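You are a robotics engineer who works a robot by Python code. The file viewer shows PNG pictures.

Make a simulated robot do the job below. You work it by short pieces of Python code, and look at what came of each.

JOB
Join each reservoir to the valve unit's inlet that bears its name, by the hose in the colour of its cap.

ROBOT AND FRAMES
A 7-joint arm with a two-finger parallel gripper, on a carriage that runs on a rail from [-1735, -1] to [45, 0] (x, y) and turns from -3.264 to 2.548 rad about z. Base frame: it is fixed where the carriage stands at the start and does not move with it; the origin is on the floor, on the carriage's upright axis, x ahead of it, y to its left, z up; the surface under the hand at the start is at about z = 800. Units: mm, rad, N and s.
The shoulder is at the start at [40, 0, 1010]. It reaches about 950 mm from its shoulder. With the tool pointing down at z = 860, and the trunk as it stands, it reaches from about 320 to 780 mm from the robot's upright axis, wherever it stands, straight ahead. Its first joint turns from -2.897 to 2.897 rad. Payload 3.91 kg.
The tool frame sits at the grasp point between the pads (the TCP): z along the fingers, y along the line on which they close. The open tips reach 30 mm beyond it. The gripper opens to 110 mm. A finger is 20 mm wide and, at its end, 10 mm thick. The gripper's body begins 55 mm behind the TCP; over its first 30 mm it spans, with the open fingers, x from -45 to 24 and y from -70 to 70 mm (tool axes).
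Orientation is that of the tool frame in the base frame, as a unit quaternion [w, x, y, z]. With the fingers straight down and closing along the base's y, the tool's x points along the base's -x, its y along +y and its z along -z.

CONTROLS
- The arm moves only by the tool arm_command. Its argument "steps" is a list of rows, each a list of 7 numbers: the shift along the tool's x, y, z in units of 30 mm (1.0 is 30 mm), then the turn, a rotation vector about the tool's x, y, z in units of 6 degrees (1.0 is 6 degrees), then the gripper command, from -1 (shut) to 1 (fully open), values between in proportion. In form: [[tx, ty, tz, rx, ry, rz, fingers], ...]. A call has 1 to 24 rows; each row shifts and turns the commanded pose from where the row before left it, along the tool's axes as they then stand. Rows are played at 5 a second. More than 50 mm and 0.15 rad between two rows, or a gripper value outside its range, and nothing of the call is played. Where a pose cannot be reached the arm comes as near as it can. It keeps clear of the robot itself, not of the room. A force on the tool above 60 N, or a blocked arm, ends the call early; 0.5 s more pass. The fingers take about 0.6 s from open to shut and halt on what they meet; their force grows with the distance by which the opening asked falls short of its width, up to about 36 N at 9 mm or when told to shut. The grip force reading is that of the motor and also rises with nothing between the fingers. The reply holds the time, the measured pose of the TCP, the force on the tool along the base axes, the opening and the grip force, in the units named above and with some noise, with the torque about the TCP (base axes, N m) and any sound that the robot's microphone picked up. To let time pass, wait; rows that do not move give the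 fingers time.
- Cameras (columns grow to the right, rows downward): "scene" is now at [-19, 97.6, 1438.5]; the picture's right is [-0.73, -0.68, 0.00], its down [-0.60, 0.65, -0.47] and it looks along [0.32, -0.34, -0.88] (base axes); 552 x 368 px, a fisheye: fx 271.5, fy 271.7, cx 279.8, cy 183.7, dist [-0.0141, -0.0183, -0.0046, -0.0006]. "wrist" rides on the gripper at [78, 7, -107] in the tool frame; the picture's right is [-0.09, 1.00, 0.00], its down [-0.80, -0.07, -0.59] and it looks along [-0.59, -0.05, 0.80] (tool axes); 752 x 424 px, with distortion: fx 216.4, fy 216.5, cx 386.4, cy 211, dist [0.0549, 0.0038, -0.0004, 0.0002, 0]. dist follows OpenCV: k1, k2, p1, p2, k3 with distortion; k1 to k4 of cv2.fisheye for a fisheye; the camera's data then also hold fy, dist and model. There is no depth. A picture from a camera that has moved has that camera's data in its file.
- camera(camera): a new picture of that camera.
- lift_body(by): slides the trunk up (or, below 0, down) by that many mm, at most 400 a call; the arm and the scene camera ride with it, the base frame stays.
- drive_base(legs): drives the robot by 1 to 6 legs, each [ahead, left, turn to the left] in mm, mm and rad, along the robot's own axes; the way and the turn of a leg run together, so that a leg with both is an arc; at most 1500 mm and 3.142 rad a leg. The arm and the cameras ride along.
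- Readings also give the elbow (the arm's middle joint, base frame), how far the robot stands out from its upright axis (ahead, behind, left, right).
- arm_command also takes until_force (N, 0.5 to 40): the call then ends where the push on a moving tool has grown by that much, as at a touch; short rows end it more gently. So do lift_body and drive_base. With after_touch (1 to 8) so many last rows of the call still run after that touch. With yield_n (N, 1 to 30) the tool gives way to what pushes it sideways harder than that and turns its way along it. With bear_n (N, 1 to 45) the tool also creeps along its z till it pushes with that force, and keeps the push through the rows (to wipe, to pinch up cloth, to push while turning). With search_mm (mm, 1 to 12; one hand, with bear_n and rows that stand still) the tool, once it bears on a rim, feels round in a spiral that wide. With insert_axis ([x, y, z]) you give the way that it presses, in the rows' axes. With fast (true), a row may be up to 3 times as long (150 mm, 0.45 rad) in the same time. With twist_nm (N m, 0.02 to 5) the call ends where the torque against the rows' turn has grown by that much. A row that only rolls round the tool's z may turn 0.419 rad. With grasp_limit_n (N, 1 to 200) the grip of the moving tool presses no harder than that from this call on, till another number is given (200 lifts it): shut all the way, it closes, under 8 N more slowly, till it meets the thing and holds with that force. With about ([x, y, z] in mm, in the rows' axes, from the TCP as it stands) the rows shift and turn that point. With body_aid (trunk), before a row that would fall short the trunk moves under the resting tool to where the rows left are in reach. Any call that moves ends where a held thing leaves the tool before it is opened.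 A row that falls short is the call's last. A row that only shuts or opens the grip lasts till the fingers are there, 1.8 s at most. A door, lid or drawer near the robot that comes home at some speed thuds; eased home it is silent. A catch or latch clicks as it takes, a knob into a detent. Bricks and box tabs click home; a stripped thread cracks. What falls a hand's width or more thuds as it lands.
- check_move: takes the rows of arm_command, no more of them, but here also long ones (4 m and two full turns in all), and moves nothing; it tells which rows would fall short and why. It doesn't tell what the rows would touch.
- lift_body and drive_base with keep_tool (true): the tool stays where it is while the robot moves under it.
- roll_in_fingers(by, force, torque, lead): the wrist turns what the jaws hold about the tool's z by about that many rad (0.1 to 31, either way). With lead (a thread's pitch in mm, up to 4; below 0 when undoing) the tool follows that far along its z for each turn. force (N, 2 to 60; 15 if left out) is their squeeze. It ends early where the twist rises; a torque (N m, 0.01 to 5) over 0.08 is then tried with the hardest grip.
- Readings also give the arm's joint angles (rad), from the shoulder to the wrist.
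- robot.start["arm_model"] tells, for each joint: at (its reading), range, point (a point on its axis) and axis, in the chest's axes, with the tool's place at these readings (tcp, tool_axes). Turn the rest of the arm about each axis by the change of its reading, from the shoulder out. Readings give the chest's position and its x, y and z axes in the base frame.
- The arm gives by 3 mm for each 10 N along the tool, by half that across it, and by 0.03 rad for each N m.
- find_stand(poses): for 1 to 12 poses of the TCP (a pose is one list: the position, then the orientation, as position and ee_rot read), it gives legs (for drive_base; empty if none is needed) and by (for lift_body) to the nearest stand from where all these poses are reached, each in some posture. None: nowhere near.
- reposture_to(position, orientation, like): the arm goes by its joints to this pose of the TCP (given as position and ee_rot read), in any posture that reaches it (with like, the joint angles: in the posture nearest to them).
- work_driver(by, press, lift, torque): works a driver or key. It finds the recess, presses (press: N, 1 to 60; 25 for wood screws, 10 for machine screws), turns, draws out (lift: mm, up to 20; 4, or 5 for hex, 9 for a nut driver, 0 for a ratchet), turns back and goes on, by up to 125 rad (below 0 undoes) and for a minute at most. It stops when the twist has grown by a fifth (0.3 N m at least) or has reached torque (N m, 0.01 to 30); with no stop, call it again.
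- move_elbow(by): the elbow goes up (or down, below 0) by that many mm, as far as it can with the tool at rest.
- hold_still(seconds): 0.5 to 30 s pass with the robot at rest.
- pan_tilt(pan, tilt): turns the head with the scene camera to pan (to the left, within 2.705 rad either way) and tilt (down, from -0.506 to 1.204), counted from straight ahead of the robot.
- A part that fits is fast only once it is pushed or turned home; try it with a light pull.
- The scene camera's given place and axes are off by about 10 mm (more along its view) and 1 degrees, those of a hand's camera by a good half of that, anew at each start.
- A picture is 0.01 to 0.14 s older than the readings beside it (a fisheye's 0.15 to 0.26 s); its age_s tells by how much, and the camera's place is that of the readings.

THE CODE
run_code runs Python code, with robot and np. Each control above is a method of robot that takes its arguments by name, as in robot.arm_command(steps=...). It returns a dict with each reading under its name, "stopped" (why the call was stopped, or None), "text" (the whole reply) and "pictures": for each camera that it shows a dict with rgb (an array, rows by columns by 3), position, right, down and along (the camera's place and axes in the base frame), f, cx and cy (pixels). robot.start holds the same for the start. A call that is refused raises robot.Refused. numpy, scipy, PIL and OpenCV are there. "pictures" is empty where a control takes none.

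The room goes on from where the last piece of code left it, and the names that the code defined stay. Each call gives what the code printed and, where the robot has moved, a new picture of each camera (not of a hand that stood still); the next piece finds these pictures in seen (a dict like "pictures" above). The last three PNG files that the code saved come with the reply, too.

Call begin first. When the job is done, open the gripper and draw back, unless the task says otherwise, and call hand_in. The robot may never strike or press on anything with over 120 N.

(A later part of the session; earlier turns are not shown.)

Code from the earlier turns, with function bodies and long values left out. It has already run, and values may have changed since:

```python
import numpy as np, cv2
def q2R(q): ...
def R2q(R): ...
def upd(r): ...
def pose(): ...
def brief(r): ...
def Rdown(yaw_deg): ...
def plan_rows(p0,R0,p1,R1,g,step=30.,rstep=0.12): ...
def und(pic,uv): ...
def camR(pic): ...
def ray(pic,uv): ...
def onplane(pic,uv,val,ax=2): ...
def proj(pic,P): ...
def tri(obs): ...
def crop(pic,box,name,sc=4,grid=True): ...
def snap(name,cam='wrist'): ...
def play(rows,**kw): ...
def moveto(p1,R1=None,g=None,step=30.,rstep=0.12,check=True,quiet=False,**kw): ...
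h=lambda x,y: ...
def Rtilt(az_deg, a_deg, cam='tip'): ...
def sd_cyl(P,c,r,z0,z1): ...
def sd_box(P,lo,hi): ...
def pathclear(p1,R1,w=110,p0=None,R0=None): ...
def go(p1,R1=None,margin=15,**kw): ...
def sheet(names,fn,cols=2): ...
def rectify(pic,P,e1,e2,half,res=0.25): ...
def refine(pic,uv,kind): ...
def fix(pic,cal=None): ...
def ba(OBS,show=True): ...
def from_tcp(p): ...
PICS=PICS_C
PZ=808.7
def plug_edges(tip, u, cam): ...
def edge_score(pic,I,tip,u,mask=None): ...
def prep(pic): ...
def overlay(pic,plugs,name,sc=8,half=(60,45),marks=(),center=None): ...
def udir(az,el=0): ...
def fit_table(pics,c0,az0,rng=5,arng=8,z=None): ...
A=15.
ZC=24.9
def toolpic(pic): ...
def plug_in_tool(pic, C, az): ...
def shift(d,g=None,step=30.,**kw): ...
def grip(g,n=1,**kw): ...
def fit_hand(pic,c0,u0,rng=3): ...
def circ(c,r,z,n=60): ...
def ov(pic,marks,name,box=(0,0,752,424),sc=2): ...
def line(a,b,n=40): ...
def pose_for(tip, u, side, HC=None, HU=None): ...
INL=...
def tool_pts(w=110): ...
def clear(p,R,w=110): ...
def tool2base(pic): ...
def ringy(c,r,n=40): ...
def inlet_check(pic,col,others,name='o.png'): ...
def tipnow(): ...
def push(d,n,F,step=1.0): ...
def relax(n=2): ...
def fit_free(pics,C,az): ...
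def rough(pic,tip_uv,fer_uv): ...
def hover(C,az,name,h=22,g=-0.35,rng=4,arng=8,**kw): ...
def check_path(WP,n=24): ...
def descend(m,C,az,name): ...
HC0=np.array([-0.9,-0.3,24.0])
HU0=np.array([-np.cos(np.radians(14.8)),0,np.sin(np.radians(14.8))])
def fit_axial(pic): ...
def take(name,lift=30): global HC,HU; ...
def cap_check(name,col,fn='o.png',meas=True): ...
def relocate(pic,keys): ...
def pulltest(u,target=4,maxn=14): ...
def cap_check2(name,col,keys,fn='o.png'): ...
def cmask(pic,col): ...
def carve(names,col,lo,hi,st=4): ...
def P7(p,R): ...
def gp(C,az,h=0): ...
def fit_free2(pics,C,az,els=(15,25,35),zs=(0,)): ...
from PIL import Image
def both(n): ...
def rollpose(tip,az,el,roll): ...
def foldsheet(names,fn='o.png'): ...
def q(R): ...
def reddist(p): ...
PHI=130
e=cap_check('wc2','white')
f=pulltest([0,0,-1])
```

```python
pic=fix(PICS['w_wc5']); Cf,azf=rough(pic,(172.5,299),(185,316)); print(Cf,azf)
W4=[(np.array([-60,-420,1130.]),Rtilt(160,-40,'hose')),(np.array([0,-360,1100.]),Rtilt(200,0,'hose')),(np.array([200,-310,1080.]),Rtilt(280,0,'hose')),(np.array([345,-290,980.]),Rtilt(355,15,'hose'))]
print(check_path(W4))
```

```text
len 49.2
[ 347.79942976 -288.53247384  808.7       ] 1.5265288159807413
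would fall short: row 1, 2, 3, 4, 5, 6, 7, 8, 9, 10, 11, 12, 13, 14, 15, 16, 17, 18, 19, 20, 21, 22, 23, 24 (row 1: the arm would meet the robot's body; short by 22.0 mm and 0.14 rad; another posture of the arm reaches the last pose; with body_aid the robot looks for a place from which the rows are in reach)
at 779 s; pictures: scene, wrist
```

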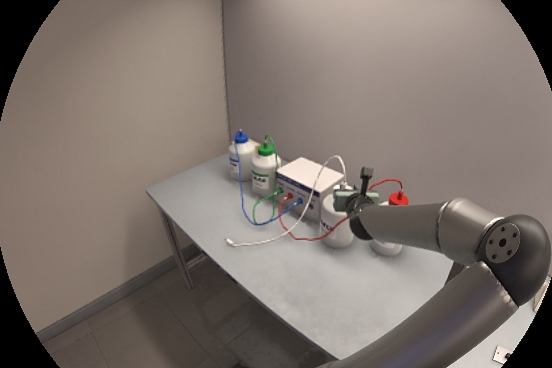

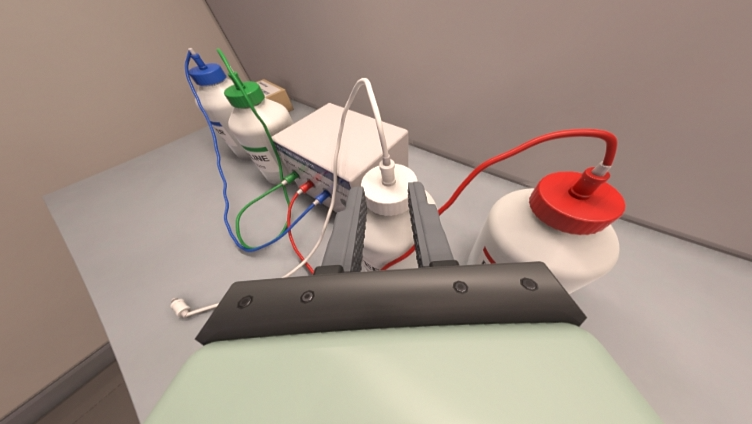

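```python
p,R=pose()
opts={
'a':[(np.array([100,-430,1120.]),R),(np.array([150,-400,1120.]),Rtilt(160,-35,'hose')),(np.array([200,-350,1100.]),Rtilt(210,0,'hose')),(np.array([280,-310,1080.]),Rtilt(285,0,'hose')),(np.array([345,-290,980.]),Rtilt(360,15,'hose'))],
'b':[(np.array([60,-460,1130.]),Rtilt(130,-50,'hose')),(np.array([100,-400,1130.]),Rtilt(150,-15,'hose')),(np.array([200,-350,1100.]),Rtilt(210,0,'hose')),(np.array([280,-310,1080.]),Rtilt(285,0,'hose')),(np.array([345,-290,980.]),Rtilt(360,15,'hose'))],
'c':[(np.array([40,-470,1160.]),R),(np.array([60,-420,1160.]),Rtilt(150,-30,'hose')),(np.array([200,-350,1100.]),Rtilt(210,0,'hose')),(np.array([280,-310,1080.]),Rtilt(285,0,'hose')),(np.array([345,-290,980.]),Rtilt(360,15,'hose'))]}
for k,v in opts.items(): print(k,check_path(v,n=20))
```

```text
a every row is in reach
b every row is in reach
c every row is in reach
at 779 s; pictures: scene, wrist
```

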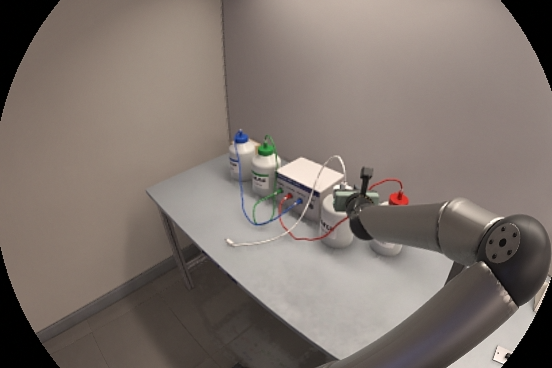

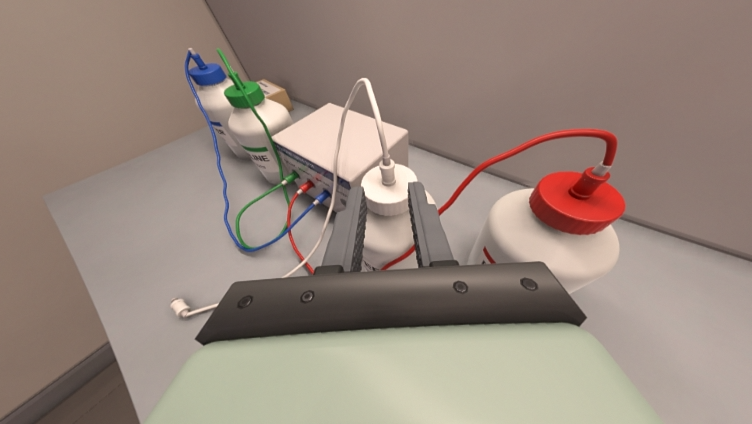

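```python
for w in opts['b'][:4]:
    r=go(*w,step=20,rstep=0.08,quiet=True); print(r['position'],r['joint angles'],r['elbow'])
both('wf1')
```

```text
[61.3, -458.3, 1128.6] [-0.506, -0.086, -1.557, 2.035, 0.311, 0.253, 2.658] [-219.6, -47.0, 1388.5]
[97.7, -400.6, 1131.1] [-1.243, -0.319, -1.974, 1.646, -0.246, 1.121, 2.955] [-215.2, -137.0, 1362.8]
[200.5, -350.0, 1100.3] [-1.703, -0.649, -1.943, 1.395, -0.599, 1.494, 2.347] [-140.5, -233.6, 1302.6]
[281.5, -309.8, 1082.0] [-1.908, -0.876, -1.782, 1.257, -0.852, 1.62, 1.271] [-72.8, -268.6, 1242.9]
at 790 s; pictures: scene, wrist, w.png, s.png
```

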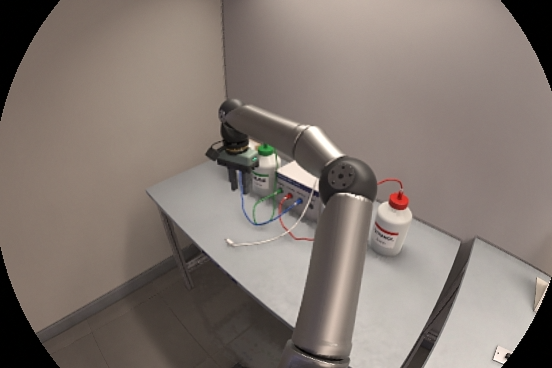

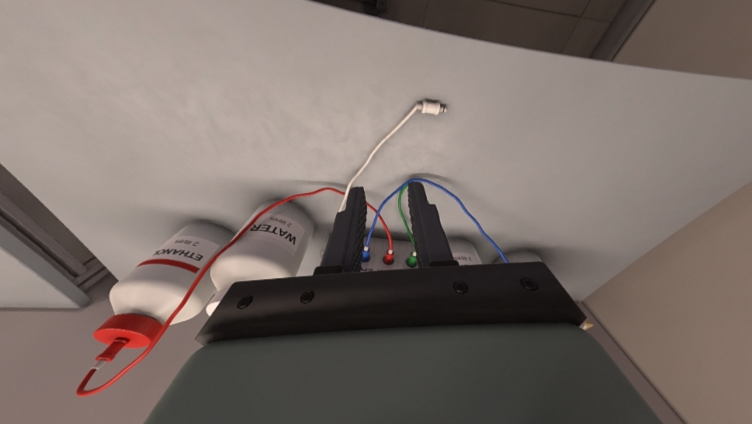

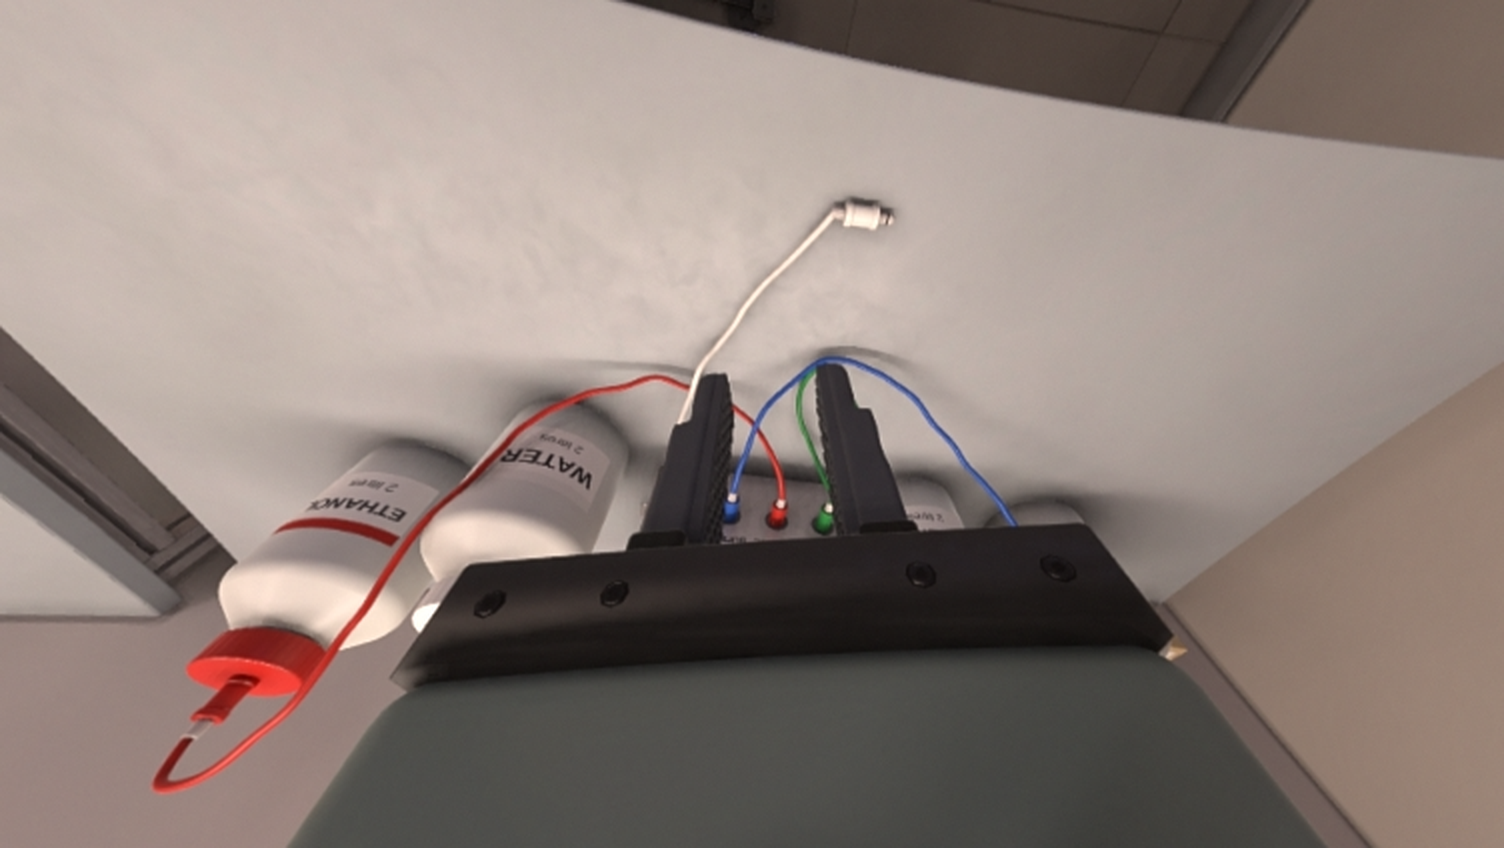

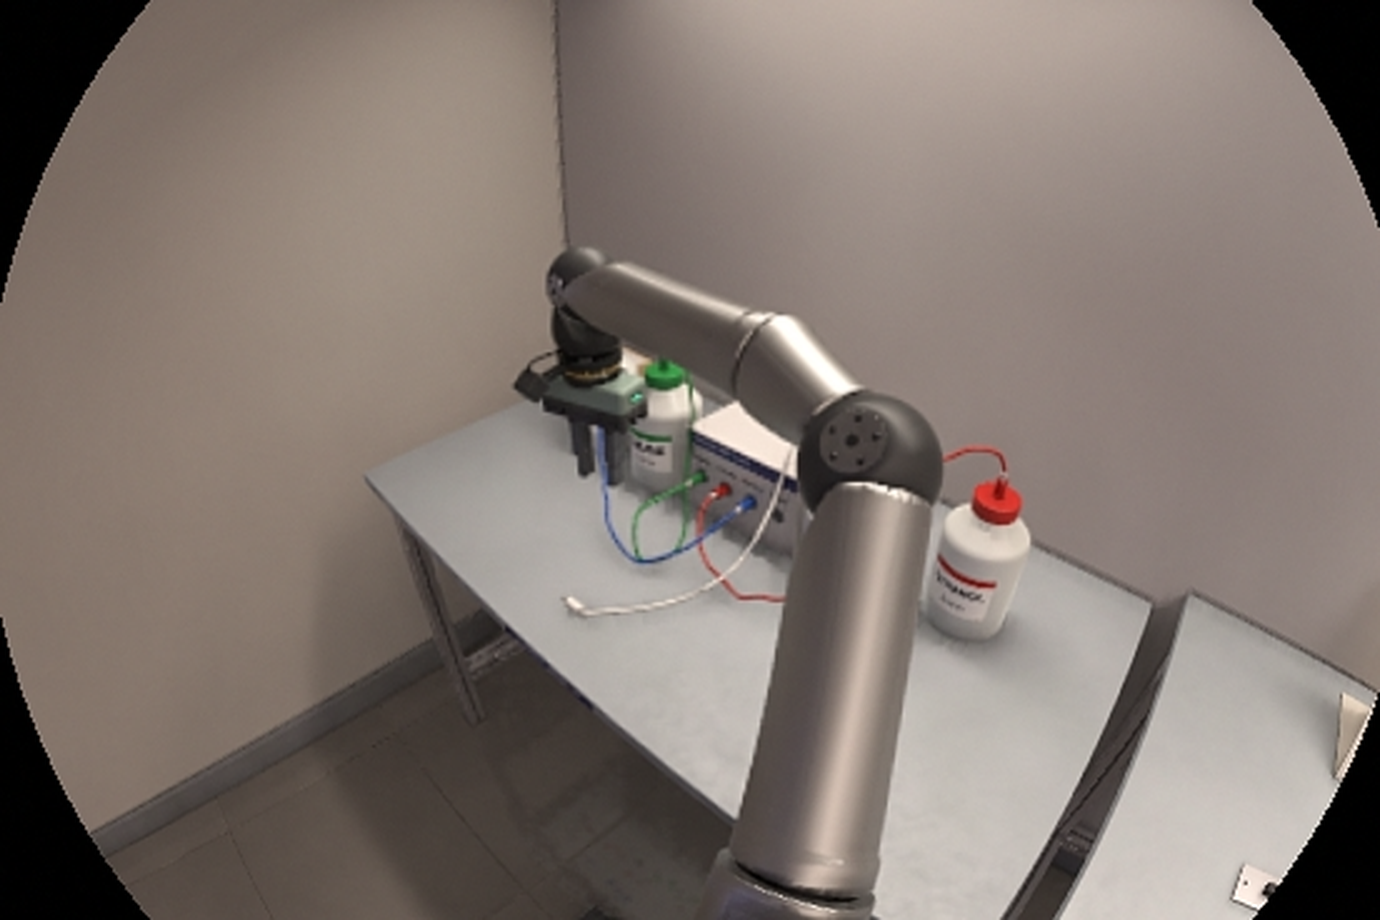

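```python
pic=fix(PICS['w_wf1']); Cf,azf=rough(pic,(447.5,108),(417.5,105)); print(Cf,azf)
r=upd(robot.move_elbow(by=150)); print(r['stopped'],r['position'],r['joint angles'],r['elbow'])
r=upd(robot.drive_base(legs=[[180,0,0]],keep_tool=True)); print(r['stopped'],r['position'],r['joint angles'],r['elbow'],r['robot x, y, heading'])
r=upd(robot.move_elbow(by=100)); print(r['stopped'],r['position'],r['joint angles'],r['elbow'])
```

```text
len 48.3
[ 349.96858344 -286.2911766   808.7       ] 4.011084047916525
None [281.8, -309.4, 1081.5] [-2.213, -0.572, -2.548, 1.258, -0.312, 1.403, 0.953] [-49.8, -170.1, 1309.4]
None [281.7, -310.3, 1081.9] [-1.81, -0.164, -2.531, 1.801, -0.101, 1.211, 0.618] [15.4, -86.2, 1377.2] [-68.7, -3.4, 0.001]
None [282.0, -310.3, 1081.8] [-1.81, -0.164, -2.531, 1.801, -0.101, 1.211, 0.62] [15.4, -86.2, 1377.2]
at 797 s; pictures: scene, wrist
```

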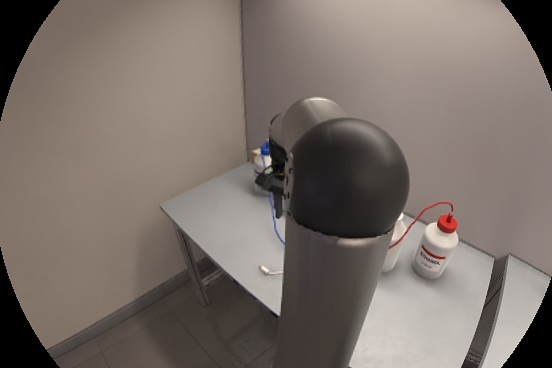

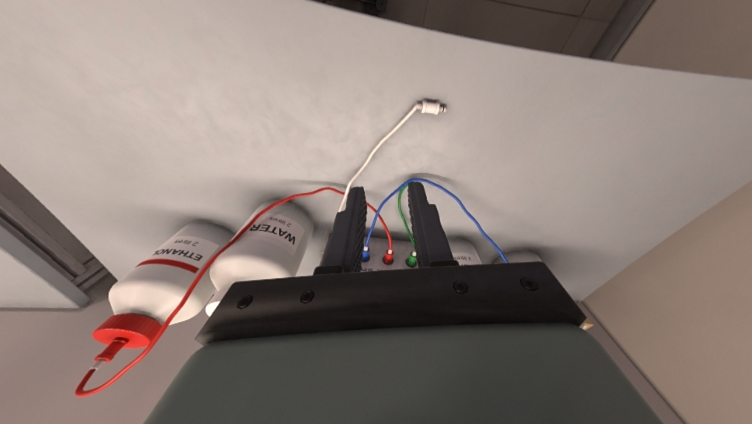

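```python
Rg=Rtilt(azf,A,'hose')
W5=[(Cf-ZC*Rg[:,2]+[0,0,90],Rg),(Cf-ZC*Rg[:,2],Rg)]
for tip,u in (([160,-260,850],udir(0)),([200,-330,880],udir(-70)),(INL['white']+[0,90,30],udir(-90)),(INL['white']+[0,-14,0],udir(-90))):
    W5.append(pose_for(tip,u,[0,0,1],HC0,HU0))
print(check_path(W5))
go(*W5[0],step=25,rstep=0.1,g=-0.35)
m,C,az=hover(Cf,azf,'wf2',h=30,rng=6,step=15)
```

```text
every row is in reach
clearance (90.9, 'table', 'finger', np.float64(1.0))
t 800.1 pos [342.0, -286.9, 922.4] q [0.132, -0.034, 0.991, 0.006] F [-0.4, 1.4, 1.0] T [0.0, -0.03, 0.01] w 35.6 gf 0.1 stop None
  j [-1.529, -0.569, -2.058, 2.063, -0.548, 0.648, -0.304] elbow [-5.9, -218.5, 1320.4]
   joints allow a turn about the tool's z of : [3.665, -3.142]
  err [-1.5 -0.2 -0.4] [ 0.18 -0.17 -0.06]
clearance (30.9, 'table', 'finger', np.float64(1.0))
t 801.3 pos [343.9, -286.4, 862.1] q [0.128, -0.035, 0.991, 0.004] F [0.4, 0.1, -0.6] T [-0.03, 0.01, 0.03] w 35.6 gf 0.2 stop None
  j [-1.667, -0.637, -2.232, 2.096, -0.665, 0.515, -0.22] elbow [24.9, -237.8, 1301.3]
   joints allow a turn about the tool's z of : [3.491, -3.142]
  err [ 0.4  0.3 -0.7] [-0.08  0.28  0.03]
plug [ 344.6 -289.5  808.7] 3.9 -5.25
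at 801 s; pictures: scene, wrist, o.png
```

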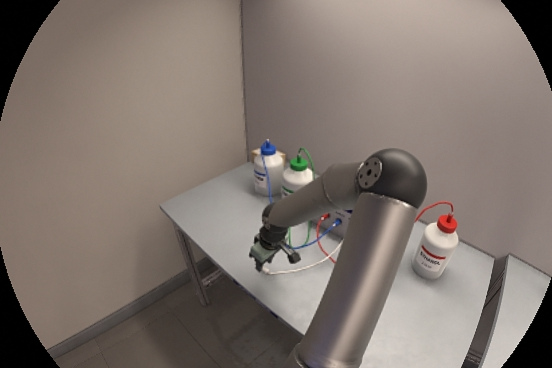

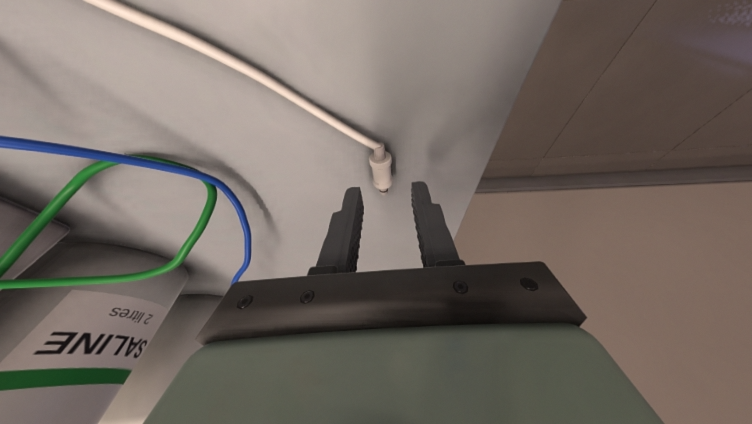

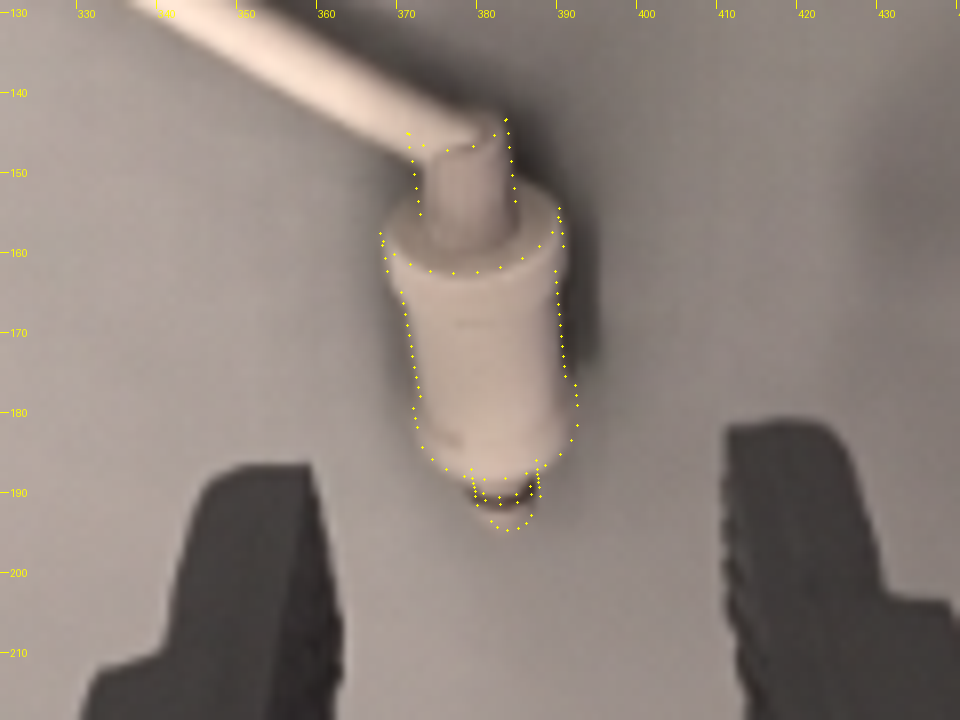

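```python
m,C,az=hover(C,az,'wf3',h=15,step=10)
ct,ut=descend(m,C,az,'wf4')
m=fix(PICS['wf4']); C2,az2,sc=fit_table([m],C,az,2.5,4)
overlay(m,[(C2+28*udir(az2),udir(az2))],'o.png',half=(60,45))
```

```text
clearance (15.9, 'table', 'finger', np.float64(1.0))
t 802.1 pos [337.7, -290.7, 847.0] q [0.134, -0.033, 0.99, 0.003] F [0.6, -0.1, 0.0] T [0.03, -0.02, 0.02] w 35.6 gf 0.0 stop None
  j [-1.67, -0.658, -2.265, 2.112, -0.7, 0.468, -0.213] elbow [25.1, -249.2, 1295.3]
   joints allow a turn about the tool's z of : [3.491, -3.142]
  err [-0.5 -0.8 -0.8] [-0.14 -0.42 -0.08]
plug [ 346.3 -289.1  808.7] 3.4 -5.49
STOPPED stopped in row 9: the force on the tool changed by as much as was asked; the commanded pose now lies on the row's line, as far along as the tool got
[339.6, -289.3, 832.1] [0.1, -0.7, -0.1]
plug [ 345.9 -288.   808.7] 3.5 in tool [-0.9 -0.6 24.4] [-0.965 -0.009  0.264]
at 805 s; pictures: scene, wrist, o.png
```

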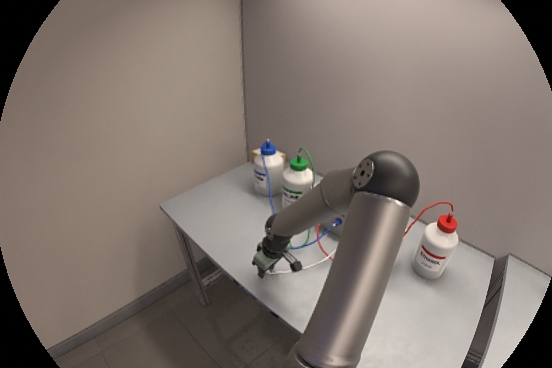

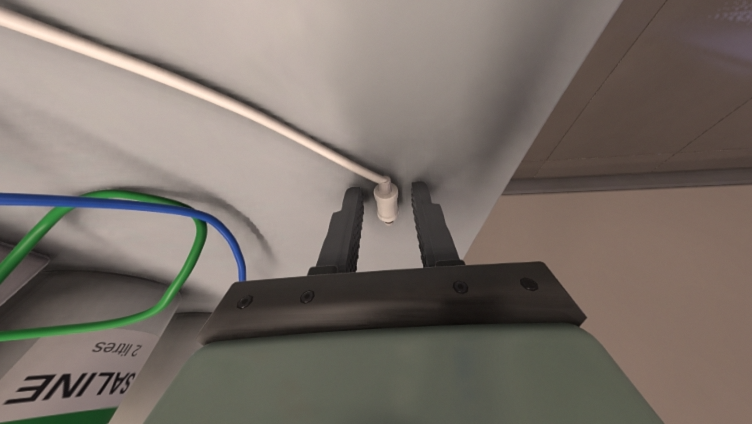

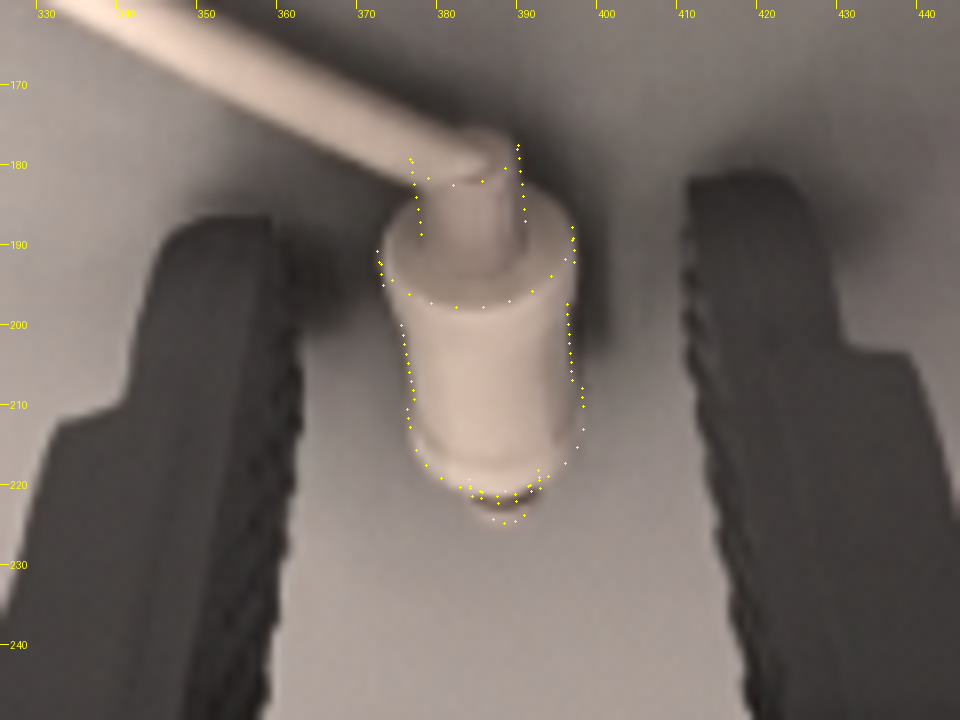

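```python
take('wf5',lift=25)
r=upd(robot.pan_tilt(pan=-1.0,tilt=0.75)); snap('s_wf5',cam='scene')
Image.fromarray(PICS['s_wf5']['rgb']).resize((1380,920),Image.LANCZOS).save('s.png')
```

```text
w 15.2 36.6 [-0.2, 0.8, -0.7]
axial 1.0 5.01
HC [-1.9 -0.3 24.3] w 15.2
at 808 s; pictures: scene, wrist, o.png, s.png
```

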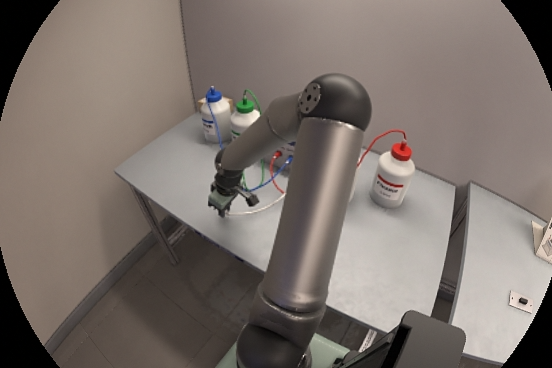

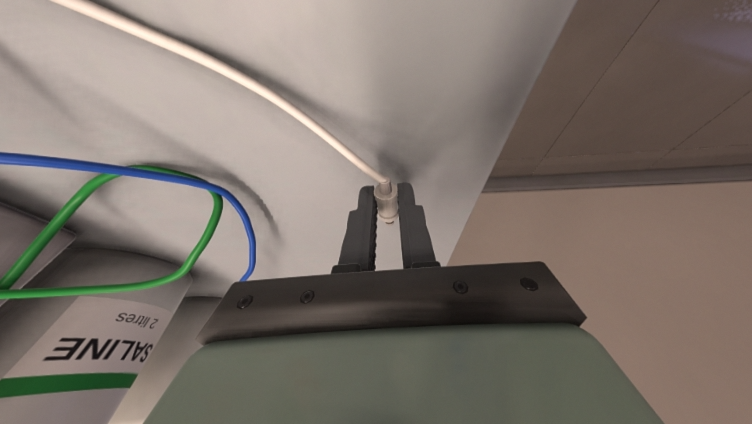

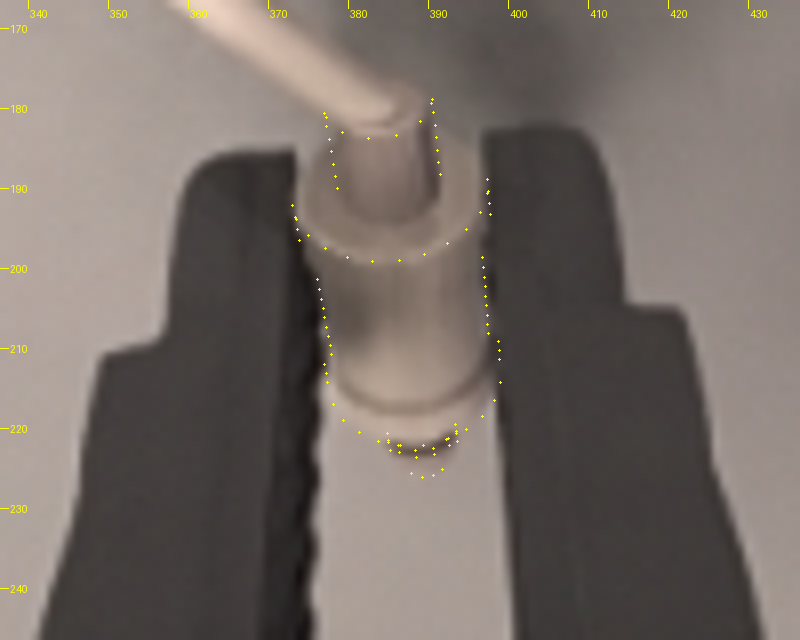

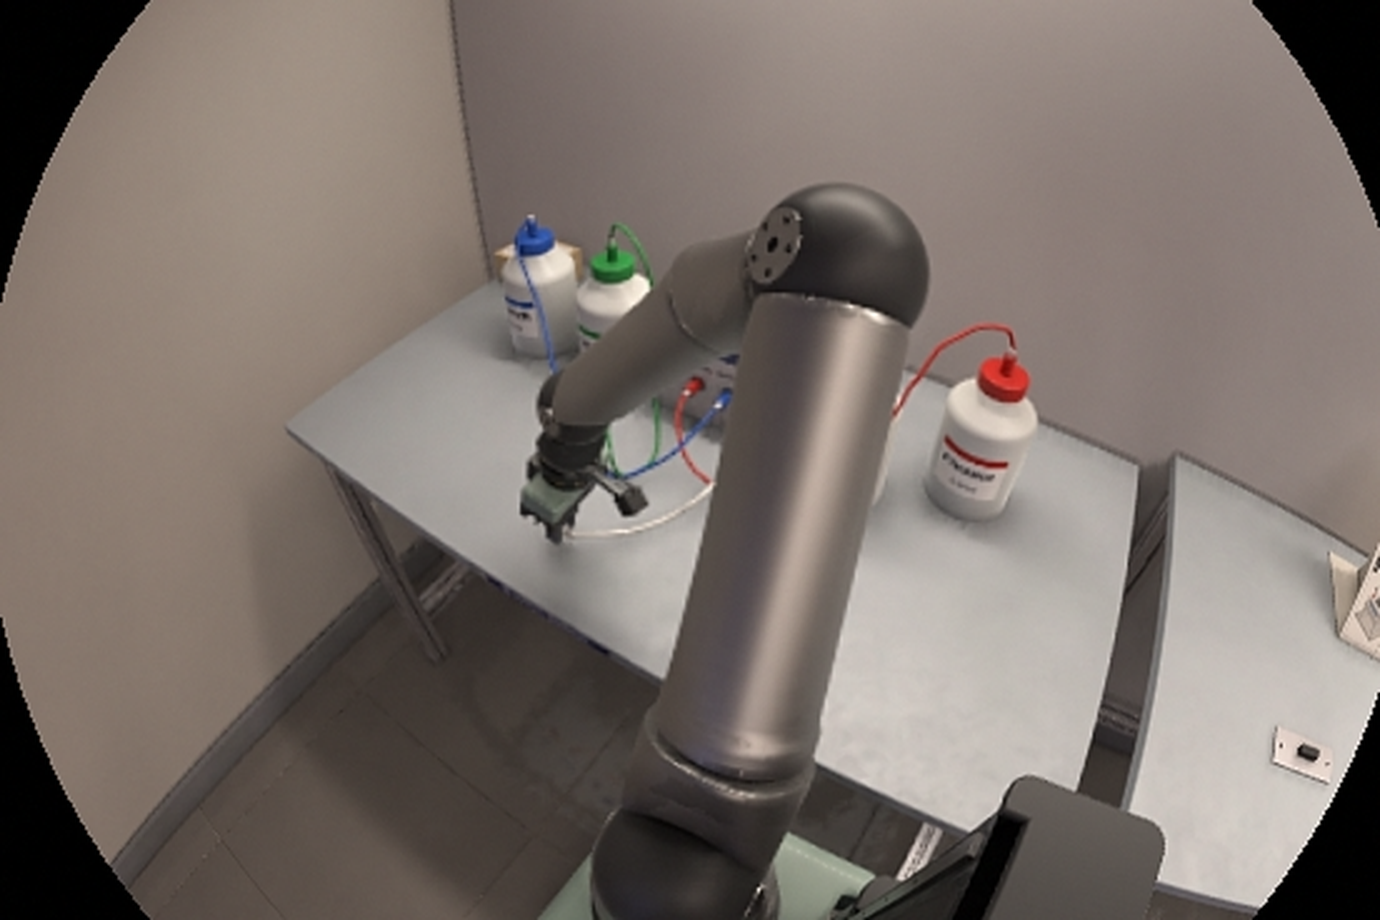

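```python
W6=[pose_for([230,-280,840],udir(-10),[0,0,1]),pose_for([130,-310,845],udir(-35),[0,0,1])]
print(check_path(W6))
for w in W6: r=go(*w,step=12,rstep=0.06)
both('wf6')
```

```text
would fall short: row 24 (row 24: joint 4 at its end (1 is at the shoulder); short by 9.0 mm and 0.035 rad; the last pose is in reach with the trunk moved by -50.0 mm; with body_aid the robot looks for a place from which the rows are in reach)
clearance (24.2, 'table', 'finger', np.float64(0.0))
t 811.4 pos [194.6, -274.8, 864.5] q [0.127, 0.085, 0.988, -0.009] F [-0.4, -0.2, 0.3] T [0.0, 0.03, 0.02] w 15.2 gf 35.4 stop None
  j [-1.192, -0.428, -2.082, 2.452, -0.585, 0.339, -0.253] elbow [-60.8, -171.3, 1346.8]
   joints allow a turn about the tool's z of : [3.84, -3.316]
  err [ 0.  -1.3  1.5] [0.24 0.13 0.19]
clearance (32.6, 'table', 'finger', np.float64(0.0))
CHECK: would fall short: row 7 (row 7: joint 4 at its end (1 is at the shoulder); short by 6.0 mm and 0.035 rad; the last pose is in reach with the trunk moved by -50.0 mm; with body_aid the robot looks for a place from which the rows are in reach)
Traceback (most recent call last):
  File "code144", line 3, in <module>
    for w in W6: r=go(*w,step=12,rstep=0.06)
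                   ~~^^^^^^^^^^^^^^^^^^^^^^^
  File "code6", line 43, in go
    return moveto(p1,R1,**kw)
  File "code3", line 18, in moveto
    print('CHECK:',t); raise RuntimeError('not in reach')
                       ^^^^^^^^^^^^^^^^^^^^^^^^^^^^^^^^^^
RuntimeError: not in reach
at 811 s; pictures: scene, wrist
```

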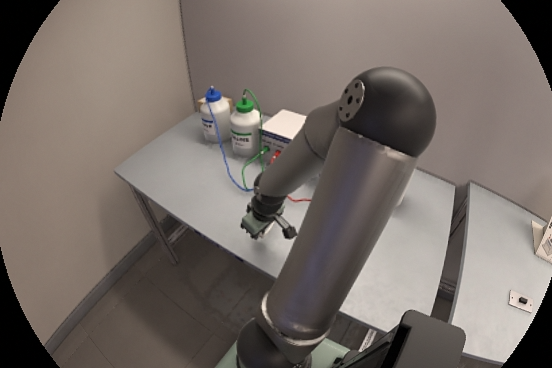

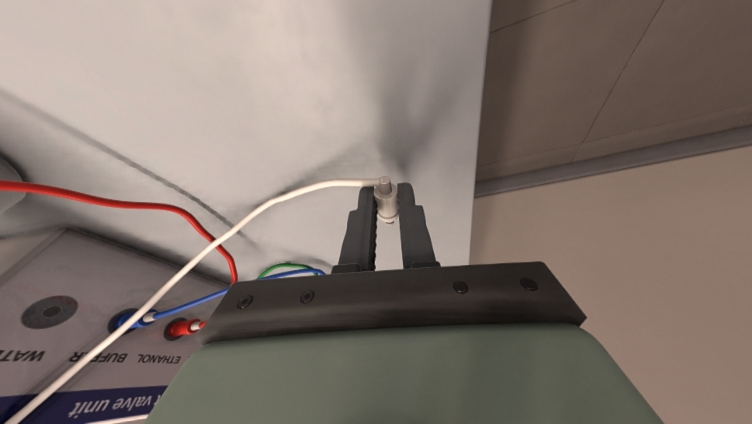

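```python
r=upd(robot.drive_base(legs=[[-230,0,0]],keep_tool=True)); print(r['stopped'],r['position'],r['joint angles'],r['elbow'],r['robot x, y, heading'])
W6=[pose_for([150,-250,900],udir(0),[0,0,1]),pose_for([70,-290,900],udir(20),[0,0,1])]
print(check_path(W6))
for w in W6: r=go(*w,step=12,rstep=0.06)
r=upd(robot.pan_tilt(pan=-0.8,tilt=0.65))
both('wf6')
```

```text
None [193.8, -273.4, 864.6] [-1.969, -0.661, -2.384, 1.932, -0.684, 0.543, 0.154] [-135.3, -224.2, 1293.4] [-298.9, -1.4, 0.001]
every row is in reach
clearance (32.7, 'table', 'finger', np.float64(0.0))
t 818.8 pos [114.1, -249.7, 922.0] q [0.13, 0.001, 0.992, 0.002] F [0.9, -0.3, -0.5] T [-0.02, -0.04, 0.01] w 15.1 gf 36.0 stop None
  j [-1.545, -0.52, -2.012, 2.142, -0.593, 0.609, -0.108] elbow [-232.9, -204.5, 1329.3]
   joints allow a turn about the tool's z of : [3.491, -3.316]
  err [ 0.1  0.  -1. ] [ 0.24 -0.13 -0.08]
clearance (90.1, 'table', 'finger', np.float64(0.0))
t 820.9 pos [36.5, -302.4, 923.9] q [0.125, -0.172, 0.977, 0.021] F [0.2, -0.2, -0.1] T [0.0, 0.03, 0.01] w 15.1 gf 35.5 stop None
  j [-1.18, -0.665, -1.817, 2.15, -0.623, 0.764, -0.641] elbow [-318.8, -235.3, 1301.2]
   joints allow a turn about the tool's z of : [4.189, -2.793]
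  err [ 0.4 -0.4  0.9] [-0.19  0.19 -0.05]
at 822 s; pictures: scene, wrist, w.png, s.png
```

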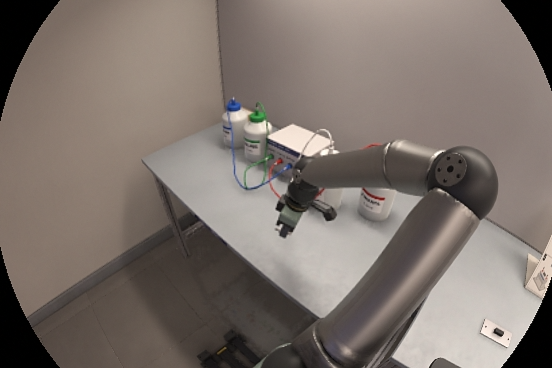

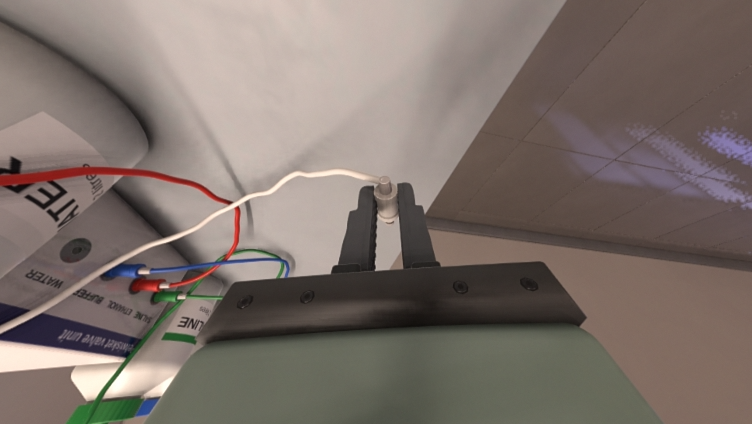

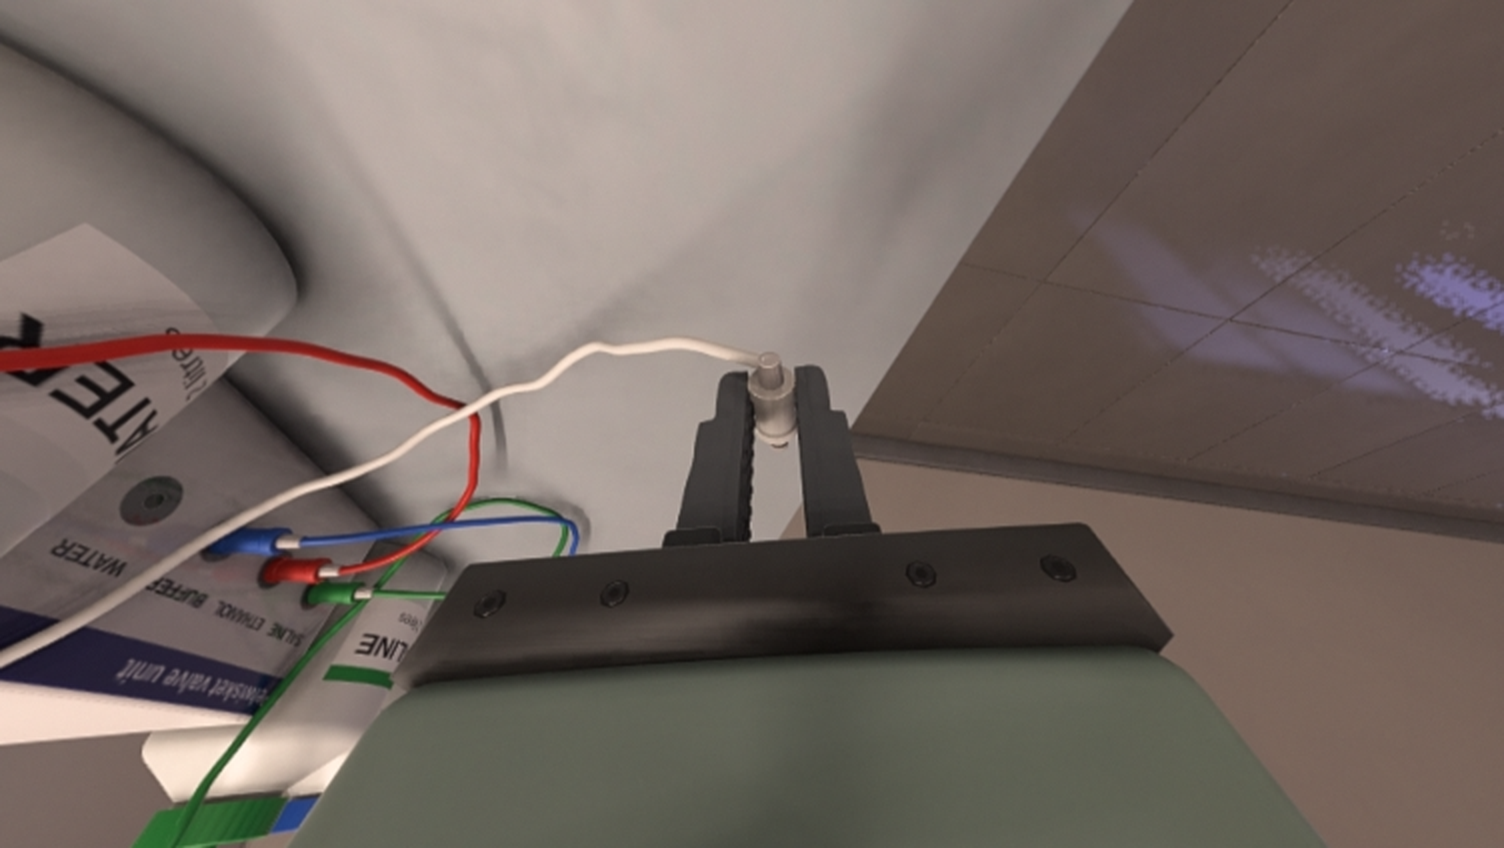

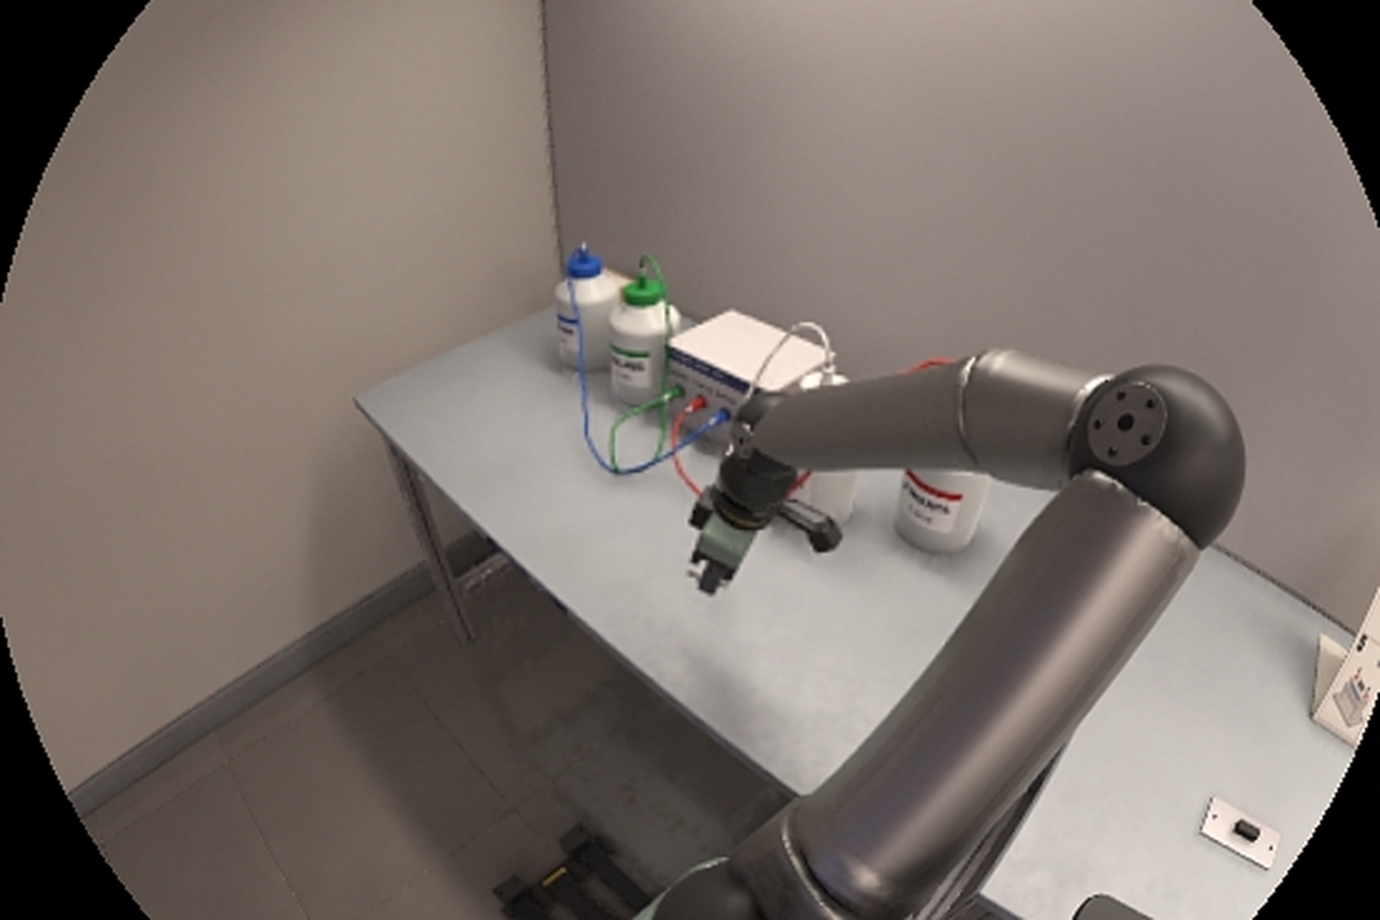

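```python
go(*pose_for([70,-200,1010],udir(40),[0,0,1]),step=12,rstep=0.06)
r=upd(robot.hold_still(seconds=0.6)); print(r['mean force'])
r=upd(robot.drive_base(legs=[[-120,0,0]],until_force=2.0)); print(r['stopped'],r['position'],r['robot x, y, heading'])
r=upd(robot.hold_still(seconds=0.6)); print(r['mean force'])
r=upd(robot.pan_tilt(pan=-0.75,tilt=0.6))
both('wf7')
```

```text
clearance (91.7, 'table', 'finger', np.float64(0.0))
t 824.8 pos [41.2, -222.9, 1033.3] q [0.121, -0.34, 0.932, 0.046] F [0.3, 0.3, 0.1] T [0.0, -0.01, -0.03] w 15.1 gf 36.0 stop None
  j [-1.004, -0.639, -1.37, 2.119, -0.461, 1.073, -0.855] elbow [-345.5, -206.1, 1318.0]
   joints allow a turn about the tool's z of : [5.585, -2.793]
  err [-1.   0.   0.3] [0.19 0.08 0.11]
[-0.05, 0.08, -0.44]
None [-78.8, -221.8, 1032.8] [-420.1, 2.9, 0.001]
[-0.3, 0.25, -0.11]
at 830 s; pictures: scene, wrist, w.png, s.png
```

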